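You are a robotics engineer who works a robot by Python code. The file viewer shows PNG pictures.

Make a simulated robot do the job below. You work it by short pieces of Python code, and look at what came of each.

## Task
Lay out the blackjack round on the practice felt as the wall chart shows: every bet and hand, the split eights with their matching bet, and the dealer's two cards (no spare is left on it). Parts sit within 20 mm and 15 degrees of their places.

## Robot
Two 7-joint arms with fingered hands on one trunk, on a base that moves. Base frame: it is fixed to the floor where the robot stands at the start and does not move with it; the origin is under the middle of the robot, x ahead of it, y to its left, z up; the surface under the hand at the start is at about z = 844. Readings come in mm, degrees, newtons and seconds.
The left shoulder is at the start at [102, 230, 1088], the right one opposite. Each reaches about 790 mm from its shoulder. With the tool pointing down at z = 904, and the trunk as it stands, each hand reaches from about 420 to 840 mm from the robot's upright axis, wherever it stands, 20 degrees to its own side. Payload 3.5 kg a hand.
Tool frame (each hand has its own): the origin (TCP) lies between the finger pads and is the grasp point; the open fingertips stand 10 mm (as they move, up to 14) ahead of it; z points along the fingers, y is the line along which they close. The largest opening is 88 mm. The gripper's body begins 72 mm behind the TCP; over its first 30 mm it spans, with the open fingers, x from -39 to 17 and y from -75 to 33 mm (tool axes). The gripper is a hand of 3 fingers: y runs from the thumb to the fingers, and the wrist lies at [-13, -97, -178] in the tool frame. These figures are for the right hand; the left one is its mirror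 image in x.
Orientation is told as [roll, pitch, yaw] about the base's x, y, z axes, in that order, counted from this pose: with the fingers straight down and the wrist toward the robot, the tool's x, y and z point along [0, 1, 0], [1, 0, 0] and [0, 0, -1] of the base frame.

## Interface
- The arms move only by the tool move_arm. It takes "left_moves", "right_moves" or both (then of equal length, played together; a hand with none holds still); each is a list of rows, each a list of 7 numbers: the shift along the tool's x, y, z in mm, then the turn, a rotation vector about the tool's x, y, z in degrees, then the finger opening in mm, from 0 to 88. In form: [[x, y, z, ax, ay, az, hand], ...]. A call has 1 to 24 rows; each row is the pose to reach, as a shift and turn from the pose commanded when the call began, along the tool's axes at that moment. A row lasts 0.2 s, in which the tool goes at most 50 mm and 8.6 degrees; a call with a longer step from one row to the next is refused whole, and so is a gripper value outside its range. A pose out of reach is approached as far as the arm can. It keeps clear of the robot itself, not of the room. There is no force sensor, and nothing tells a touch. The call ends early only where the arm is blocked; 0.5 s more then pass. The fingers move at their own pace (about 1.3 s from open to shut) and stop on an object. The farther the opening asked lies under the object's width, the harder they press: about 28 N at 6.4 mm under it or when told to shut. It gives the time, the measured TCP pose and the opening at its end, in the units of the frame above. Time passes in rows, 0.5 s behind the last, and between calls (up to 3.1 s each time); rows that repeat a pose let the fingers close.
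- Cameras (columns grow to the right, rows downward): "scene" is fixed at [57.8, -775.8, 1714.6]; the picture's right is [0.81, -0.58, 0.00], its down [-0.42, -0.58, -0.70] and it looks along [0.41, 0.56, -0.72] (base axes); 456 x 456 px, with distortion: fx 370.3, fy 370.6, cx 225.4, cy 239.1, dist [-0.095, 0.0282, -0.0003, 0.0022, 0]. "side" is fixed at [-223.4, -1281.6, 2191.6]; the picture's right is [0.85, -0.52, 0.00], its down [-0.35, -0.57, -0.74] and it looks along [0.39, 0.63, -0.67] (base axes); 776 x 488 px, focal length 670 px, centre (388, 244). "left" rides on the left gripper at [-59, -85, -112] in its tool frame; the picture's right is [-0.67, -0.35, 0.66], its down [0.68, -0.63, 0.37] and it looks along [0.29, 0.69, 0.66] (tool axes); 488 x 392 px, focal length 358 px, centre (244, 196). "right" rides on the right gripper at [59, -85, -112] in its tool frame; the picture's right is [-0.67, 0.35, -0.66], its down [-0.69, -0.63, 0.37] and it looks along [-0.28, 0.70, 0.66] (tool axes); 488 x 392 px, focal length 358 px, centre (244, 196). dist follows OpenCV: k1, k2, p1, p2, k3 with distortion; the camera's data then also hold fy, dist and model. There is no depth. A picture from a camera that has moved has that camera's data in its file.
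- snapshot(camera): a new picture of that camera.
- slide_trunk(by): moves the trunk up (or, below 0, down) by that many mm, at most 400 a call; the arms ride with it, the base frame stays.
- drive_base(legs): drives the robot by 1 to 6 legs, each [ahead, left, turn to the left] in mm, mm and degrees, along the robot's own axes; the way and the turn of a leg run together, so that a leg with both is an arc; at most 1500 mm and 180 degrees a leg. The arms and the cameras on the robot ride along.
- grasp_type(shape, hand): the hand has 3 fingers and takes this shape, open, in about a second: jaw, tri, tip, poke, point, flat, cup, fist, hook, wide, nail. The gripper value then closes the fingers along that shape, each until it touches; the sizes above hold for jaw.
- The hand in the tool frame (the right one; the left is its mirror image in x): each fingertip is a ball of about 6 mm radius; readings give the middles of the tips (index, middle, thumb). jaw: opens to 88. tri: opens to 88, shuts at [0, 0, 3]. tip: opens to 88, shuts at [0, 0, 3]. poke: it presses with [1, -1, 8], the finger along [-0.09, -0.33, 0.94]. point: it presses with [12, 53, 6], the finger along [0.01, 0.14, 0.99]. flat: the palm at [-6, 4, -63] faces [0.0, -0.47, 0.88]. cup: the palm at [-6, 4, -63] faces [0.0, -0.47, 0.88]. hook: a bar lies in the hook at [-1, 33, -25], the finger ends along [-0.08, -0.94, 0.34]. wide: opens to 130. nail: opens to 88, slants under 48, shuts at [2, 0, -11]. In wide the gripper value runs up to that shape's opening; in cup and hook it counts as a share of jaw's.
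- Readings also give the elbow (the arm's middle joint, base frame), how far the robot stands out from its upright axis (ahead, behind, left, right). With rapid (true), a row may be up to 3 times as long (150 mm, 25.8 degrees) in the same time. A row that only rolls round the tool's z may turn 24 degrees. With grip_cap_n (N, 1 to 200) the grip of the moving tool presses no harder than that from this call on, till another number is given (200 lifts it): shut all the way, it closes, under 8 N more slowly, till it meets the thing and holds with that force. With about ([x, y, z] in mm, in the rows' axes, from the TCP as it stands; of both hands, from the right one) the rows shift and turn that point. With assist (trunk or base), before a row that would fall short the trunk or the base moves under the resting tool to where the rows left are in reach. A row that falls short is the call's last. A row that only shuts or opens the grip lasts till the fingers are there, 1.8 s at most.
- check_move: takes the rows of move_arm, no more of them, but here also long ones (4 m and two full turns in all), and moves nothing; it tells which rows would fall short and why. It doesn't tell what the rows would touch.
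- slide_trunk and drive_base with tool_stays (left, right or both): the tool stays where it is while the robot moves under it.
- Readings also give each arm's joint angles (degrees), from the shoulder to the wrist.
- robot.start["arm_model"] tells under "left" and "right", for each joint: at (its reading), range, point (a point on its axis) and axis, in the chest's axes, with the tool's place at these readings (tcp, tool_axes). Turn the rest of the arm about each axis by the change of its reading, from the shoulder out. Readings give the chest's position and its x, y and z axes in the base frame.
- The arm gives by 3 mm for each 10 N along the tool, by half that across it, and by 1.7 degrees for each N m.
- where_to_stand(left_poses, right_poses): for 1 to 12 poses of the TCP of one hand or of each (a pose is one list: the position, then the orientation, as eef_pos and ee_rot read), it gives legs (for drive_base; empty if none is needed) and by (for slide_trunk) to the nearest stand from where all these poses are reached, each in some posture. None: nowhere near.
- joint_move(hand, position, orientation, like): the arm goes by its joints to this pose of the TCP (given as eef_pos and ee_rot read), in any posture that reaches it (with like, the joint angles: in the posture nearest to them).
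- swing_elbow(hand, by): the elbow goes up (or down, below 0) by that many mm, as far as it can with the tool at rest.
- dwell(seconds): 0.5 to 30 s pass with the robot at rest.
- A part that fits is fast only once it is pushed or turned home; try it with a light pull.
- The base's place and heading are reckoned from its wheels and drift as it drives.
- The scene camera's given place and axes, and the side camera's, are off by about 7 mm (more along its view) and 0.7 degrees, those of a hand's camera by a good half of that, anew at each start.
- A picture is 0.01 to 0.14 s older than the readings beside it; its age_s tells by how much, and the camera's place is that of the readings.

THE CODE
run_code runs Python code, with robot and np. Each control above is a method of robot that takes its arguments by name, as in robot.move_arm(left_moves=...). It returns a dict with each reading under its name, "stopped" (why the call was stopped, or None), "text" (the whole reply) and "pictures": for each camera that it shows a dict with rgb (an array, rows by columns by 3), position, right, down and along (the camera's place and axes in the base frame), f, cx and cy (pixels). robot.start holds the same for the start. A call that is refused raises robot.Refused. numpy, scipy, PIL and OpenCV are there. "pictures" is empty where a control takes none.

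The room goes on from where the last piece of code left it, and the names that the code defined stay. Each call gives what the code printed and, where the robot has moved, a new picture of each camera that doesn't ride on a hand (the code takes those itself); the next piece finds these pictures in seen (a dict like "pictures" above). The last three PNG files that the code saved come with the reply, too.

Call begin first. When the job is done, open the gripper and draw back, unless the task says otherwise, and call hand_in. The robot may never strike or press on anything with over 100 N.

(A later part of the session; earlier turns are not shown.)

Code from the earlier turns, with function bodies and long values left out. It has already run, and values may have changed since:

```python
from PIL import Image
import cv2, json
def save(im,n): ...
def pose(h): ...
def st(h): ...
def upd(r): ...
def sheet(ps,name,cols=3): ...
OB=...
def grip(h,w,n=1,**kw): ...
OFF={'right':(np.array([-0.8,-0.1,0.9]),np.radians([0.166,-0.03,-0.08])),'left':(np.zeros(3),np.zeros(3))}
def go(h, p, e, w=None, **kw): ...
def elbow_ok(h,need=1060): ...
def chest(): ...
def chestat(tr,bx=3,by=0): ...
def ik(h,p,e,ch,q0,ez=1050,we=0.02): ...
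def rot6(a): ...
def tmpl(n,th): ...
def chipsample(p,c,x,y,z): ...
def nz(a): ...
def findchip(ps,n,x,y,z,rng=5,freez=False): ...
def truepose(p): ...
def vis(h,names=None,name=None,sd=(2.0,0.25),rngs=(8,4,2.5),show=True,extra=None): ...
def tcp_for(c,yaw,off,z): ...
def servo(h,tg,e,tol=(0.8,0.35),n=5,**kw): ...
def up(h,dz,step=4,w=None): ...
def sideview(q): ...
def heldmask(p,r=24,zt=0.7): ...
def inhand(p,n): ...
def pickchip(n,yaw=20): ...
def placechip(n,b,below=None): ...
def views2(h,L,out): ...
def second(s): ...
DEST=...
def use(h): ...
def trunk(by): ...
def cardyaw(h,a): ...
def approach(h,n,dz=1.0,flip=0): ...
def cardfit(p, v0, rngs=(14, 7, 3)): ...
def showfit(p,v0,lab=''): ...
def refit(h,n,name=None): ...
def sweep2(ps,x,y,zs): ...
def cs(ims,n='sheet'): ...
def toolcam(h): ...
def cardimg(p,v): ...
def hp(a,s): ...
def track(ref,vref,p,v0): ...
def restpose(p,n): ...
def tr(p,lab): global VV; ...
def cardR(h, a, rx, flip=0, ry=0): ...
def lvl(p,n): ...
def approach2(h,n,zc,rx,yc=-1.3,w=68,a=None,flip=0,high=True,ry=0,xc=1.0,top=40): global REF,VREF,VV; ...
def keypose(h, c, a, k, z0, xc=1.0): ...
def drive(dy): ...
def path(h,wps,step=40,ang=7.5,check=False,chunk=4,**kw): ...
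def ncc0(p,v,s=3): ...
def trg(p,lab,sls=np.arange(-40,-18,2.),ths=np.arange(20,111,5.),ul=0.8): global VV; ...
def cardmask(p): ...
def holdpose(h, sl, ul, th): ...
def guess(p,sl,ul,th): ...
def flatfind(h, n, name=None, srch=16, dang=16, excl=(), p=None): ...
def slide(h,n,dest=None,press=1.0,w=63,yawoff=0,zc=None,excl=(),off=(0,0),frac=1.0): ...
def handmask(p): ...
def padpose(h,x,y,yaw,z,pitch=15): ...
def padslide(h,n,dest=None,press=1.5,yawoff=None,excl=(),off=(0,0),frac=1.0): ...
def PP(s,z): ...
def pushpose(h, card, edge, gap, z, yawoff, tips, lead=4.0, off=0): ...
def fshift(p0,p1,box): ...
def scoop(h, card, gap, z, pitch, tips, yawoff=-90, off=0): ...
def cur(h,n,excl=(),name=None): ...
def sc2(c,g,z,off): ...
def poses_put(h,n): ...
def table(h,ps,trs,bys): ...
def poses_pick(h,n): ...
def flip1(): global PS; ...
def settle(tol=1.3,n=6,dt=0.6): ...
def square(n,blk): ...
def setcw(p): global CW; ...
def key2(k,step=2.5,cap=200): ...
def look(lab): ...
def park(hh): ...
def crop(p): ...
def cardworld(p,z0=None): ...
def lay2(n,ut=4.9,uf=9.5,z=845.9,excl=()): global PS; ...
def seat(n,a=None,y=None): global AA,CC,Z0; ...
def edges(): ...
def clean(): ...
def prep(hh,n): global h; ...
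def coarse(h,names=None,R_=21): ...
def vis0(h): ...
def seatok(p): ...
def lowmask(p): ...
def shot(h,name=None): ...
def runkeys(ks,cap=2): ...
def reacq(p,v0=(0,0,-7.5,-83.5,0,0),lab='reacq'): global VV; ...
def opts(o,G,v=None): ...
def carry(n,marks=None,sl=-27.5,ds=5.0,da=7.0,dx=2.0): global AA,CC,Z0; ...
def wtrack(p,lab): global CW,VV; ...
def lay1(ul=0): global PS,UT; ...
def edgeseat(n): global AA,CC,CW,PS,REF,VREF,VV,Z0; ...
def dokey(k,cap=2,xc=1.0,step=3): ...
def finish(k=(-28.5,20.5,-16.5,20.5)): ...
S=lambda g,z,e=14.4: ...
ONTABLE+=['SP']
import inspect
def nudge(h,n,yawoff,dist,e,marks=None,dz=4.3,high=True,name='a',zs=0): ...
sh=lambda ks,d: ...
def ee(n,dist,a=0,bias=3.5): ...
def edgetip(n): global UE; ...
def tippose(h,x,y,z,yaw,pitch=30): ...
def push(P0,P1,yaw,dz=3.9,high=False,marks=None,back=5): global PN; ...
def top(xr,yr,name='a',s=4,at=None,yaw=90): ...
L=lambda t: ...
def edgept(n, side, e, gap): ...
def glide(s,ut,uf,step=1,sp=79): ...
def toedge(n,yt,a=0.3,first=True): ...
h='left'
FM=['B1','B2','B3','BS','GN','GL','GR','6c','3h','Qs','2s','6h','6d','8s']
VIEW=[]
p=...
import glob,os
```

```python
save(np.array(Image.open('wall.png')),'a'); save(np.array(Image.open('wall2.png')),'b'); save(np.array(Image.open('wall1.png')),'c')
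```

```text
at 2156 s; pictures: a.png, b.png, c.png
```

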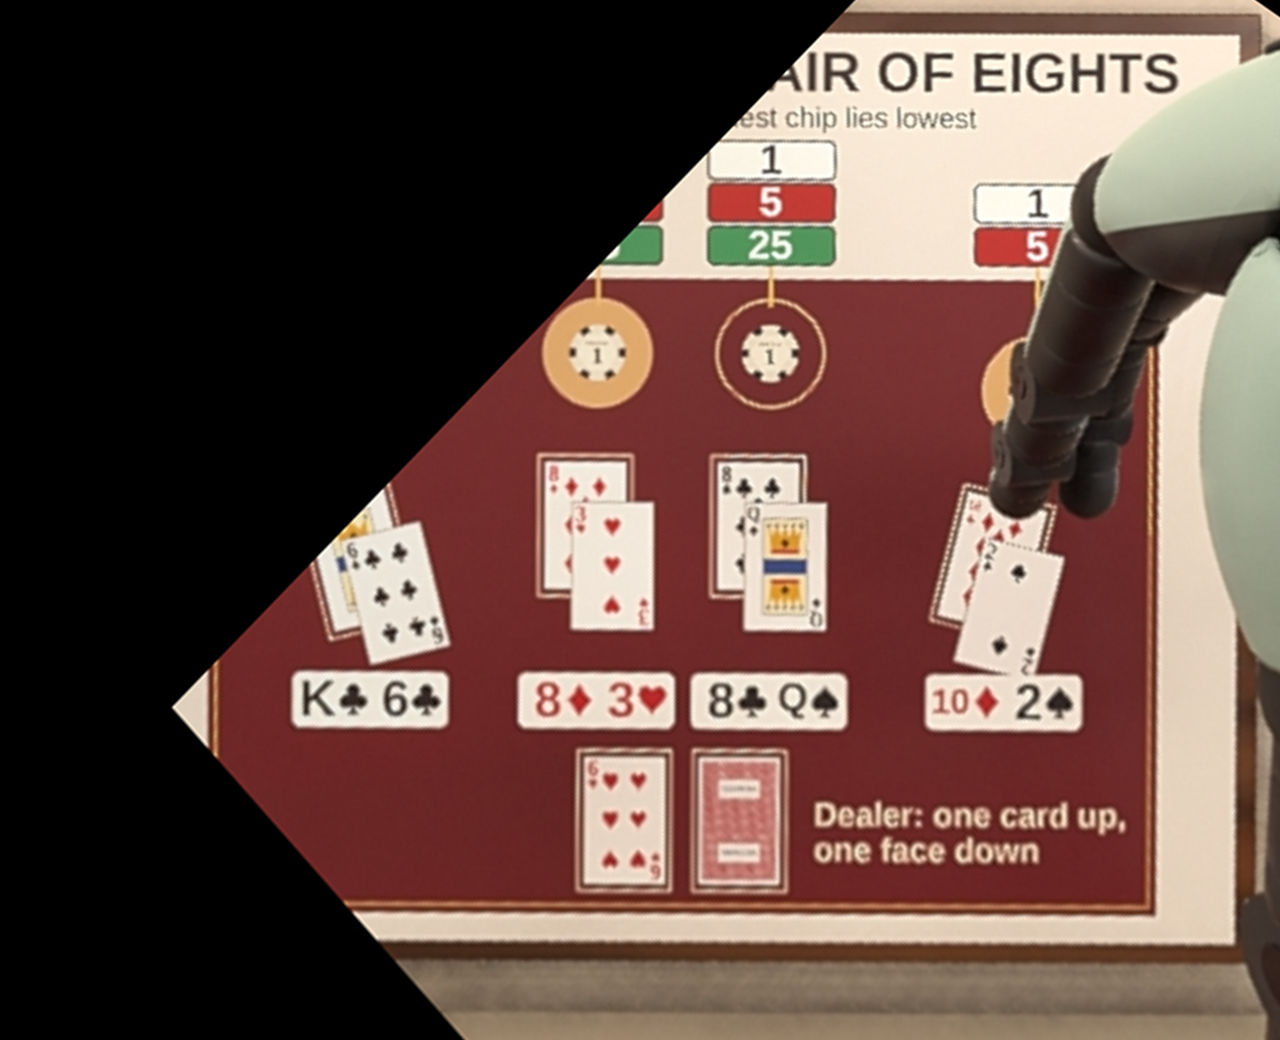

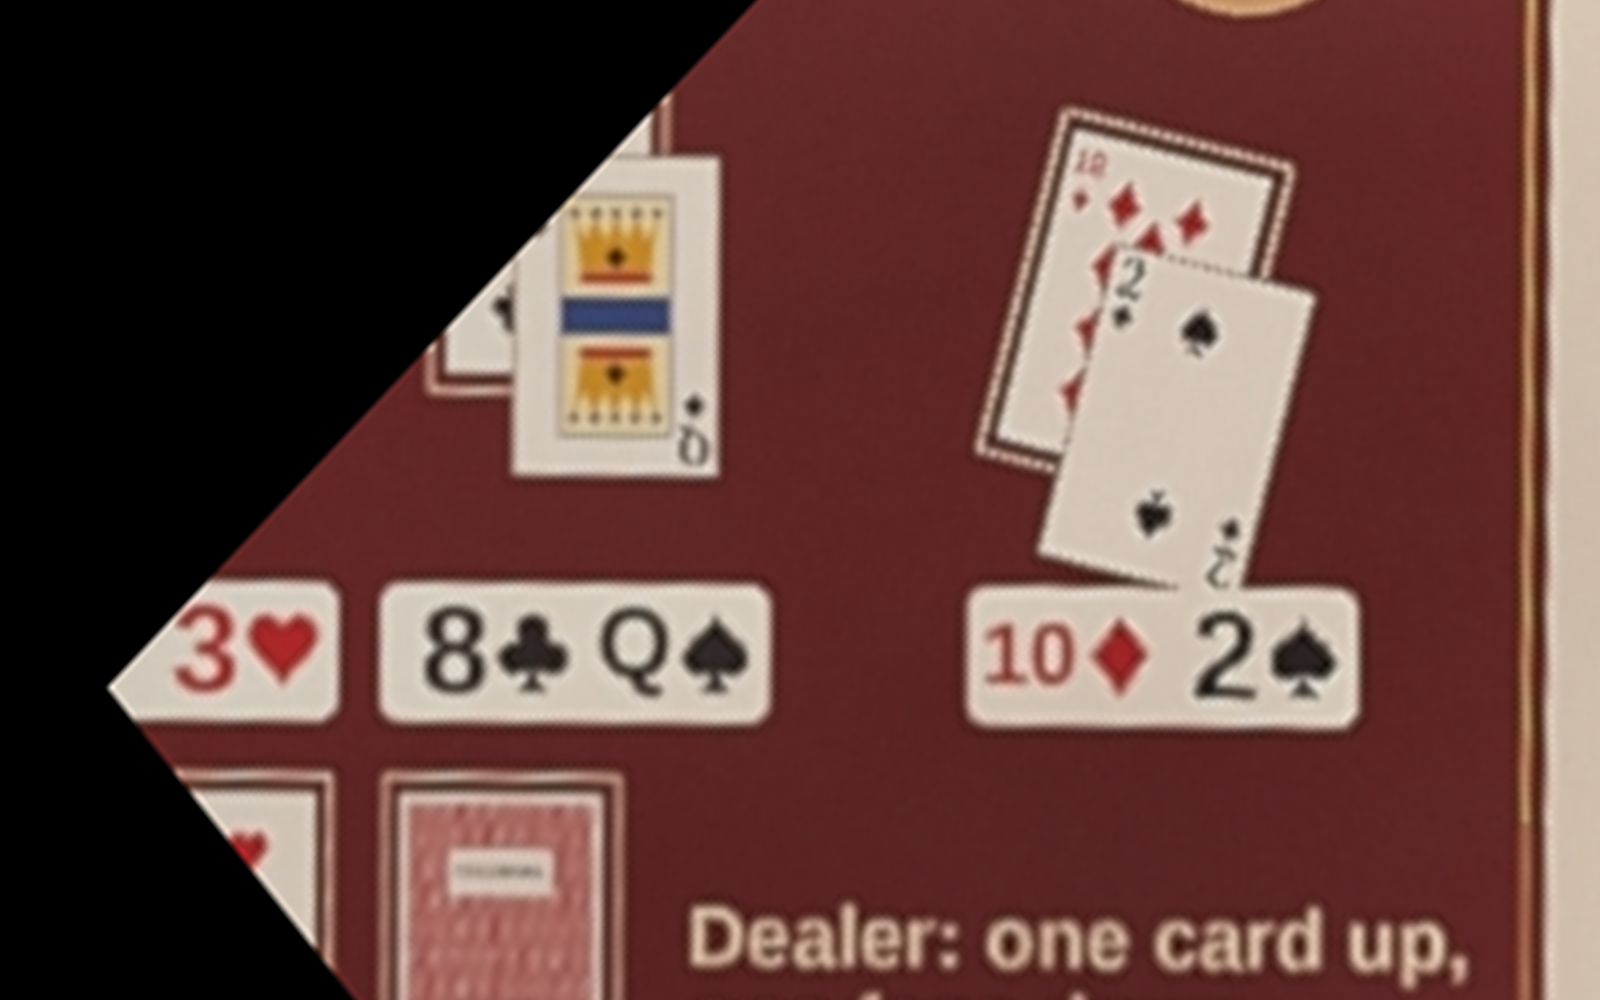

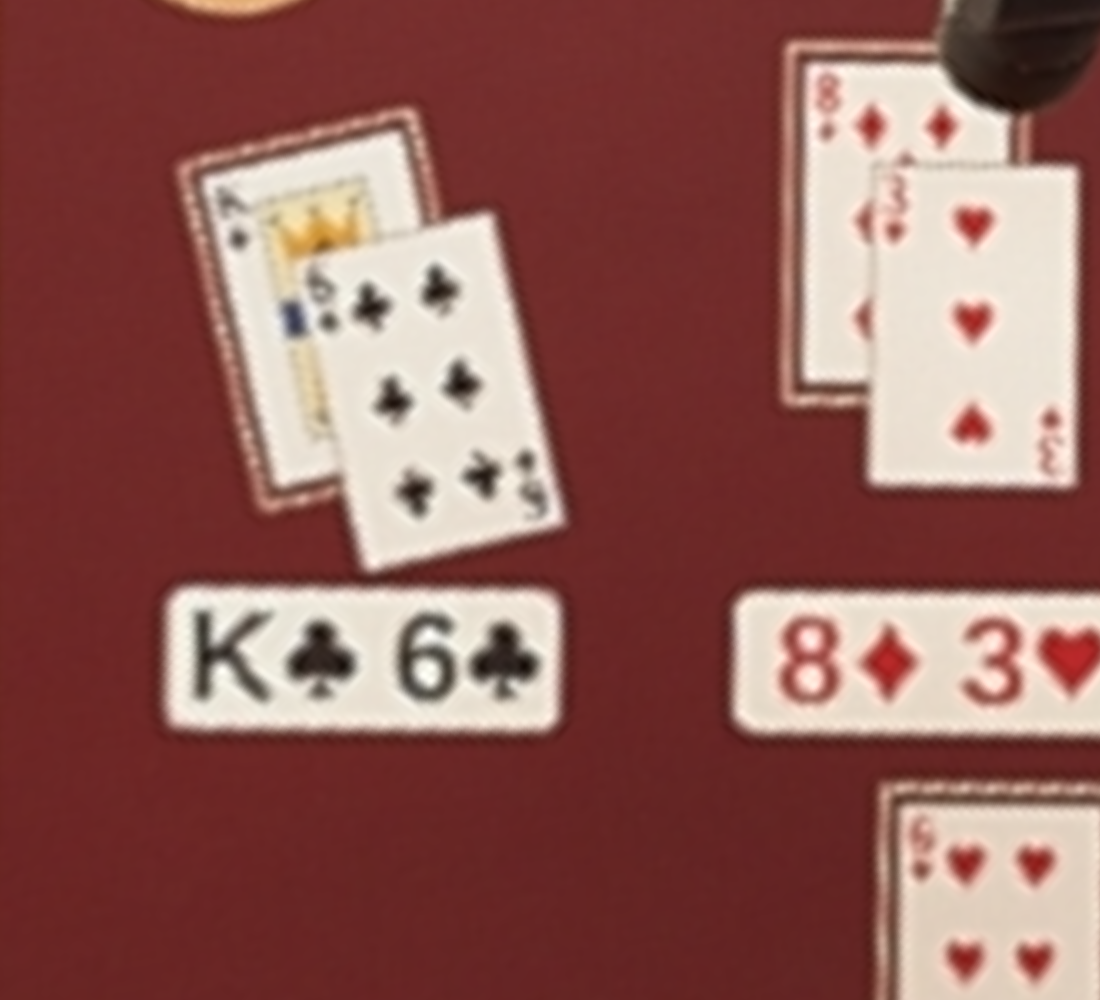

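```python
up('left',40,25); park('left'); grip('left',80,2); grip('right',80,2)
r=upd(robot.drive_base(legs=[[-280,-150,0]])); print(r['stopped'],r['robot x, y, heading'],pose('left')[0],pose('right')[0],r['left_width'],r['right_width'])
robot.dwell(seconds=3)
s=robot.snapshot(camera='side')['pictures']['side']; c=robot.snapshot(camera='scene')['pictures']['scene']
save(cv2.resize(s['rgb'][130:460,220:600],None,fx=3,fy=3,interpolation=cv2.INTER_CUBIC),'a'); save(cv2.resize(c['rgb'][120:440,60:400],None,fx=3,fy=3,interpolation=cv2.INTER_CUBIC),'b')
```

```text
parked [ 466.8  511.2 1041.7] [121.9, 642.9, 1204.4]
None [-283.1, -44.5, 2.1] [ 192.2  355.7 1041.4] [ 187.5 -445.4 1080. ] 79.9 80.4
at 2167 s; pictures: scene, side, a.png, b.png
```

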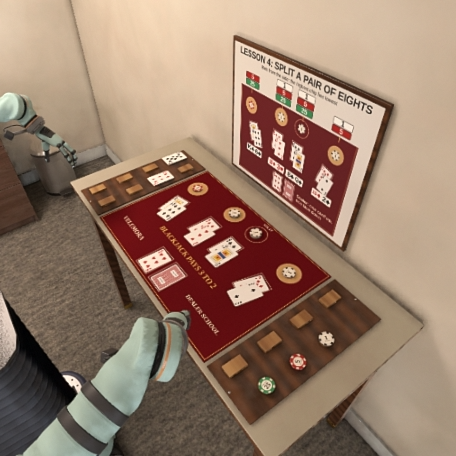

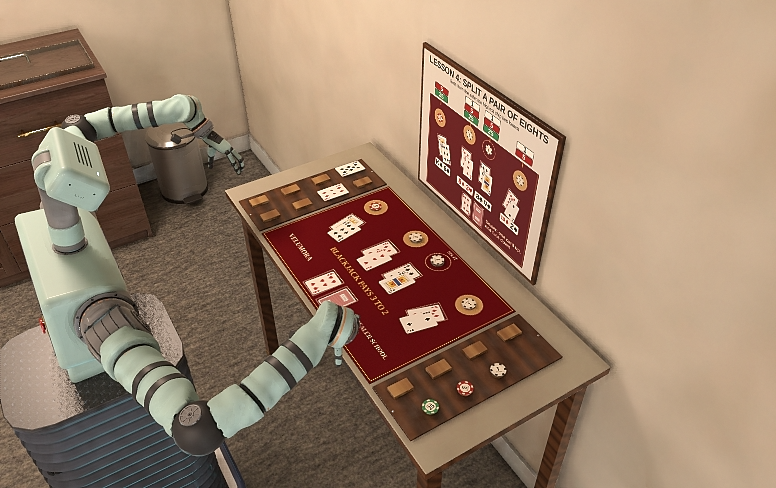

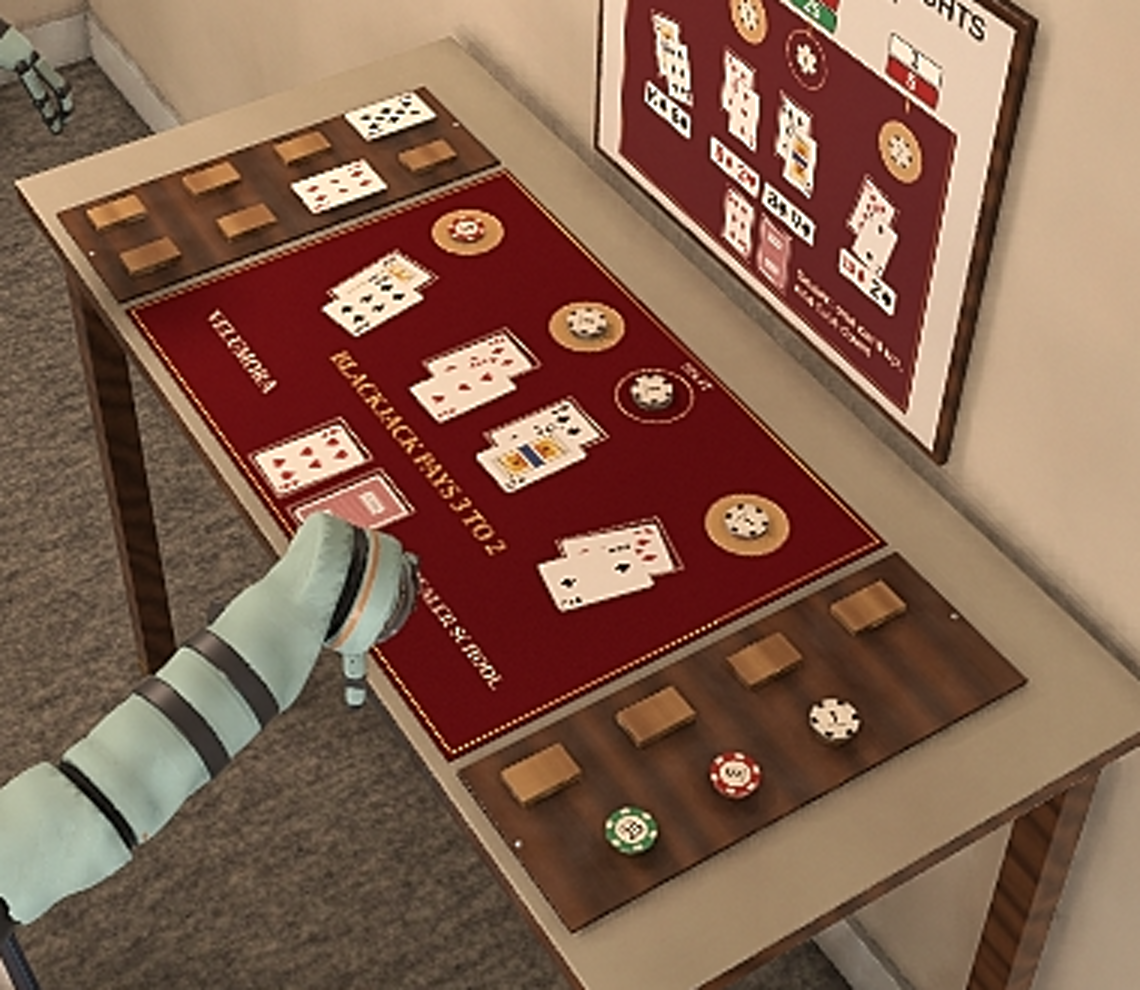

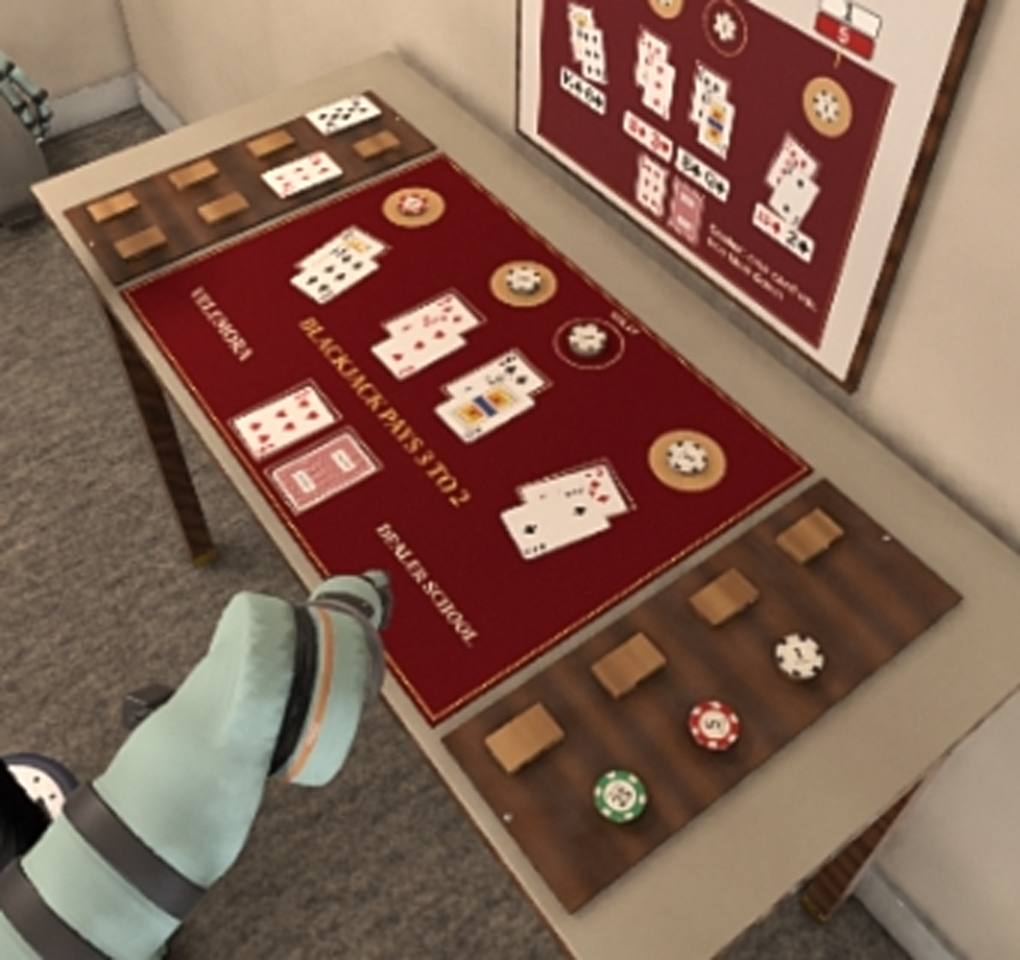

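Request:
hand_in()

```text
Handed in.
```

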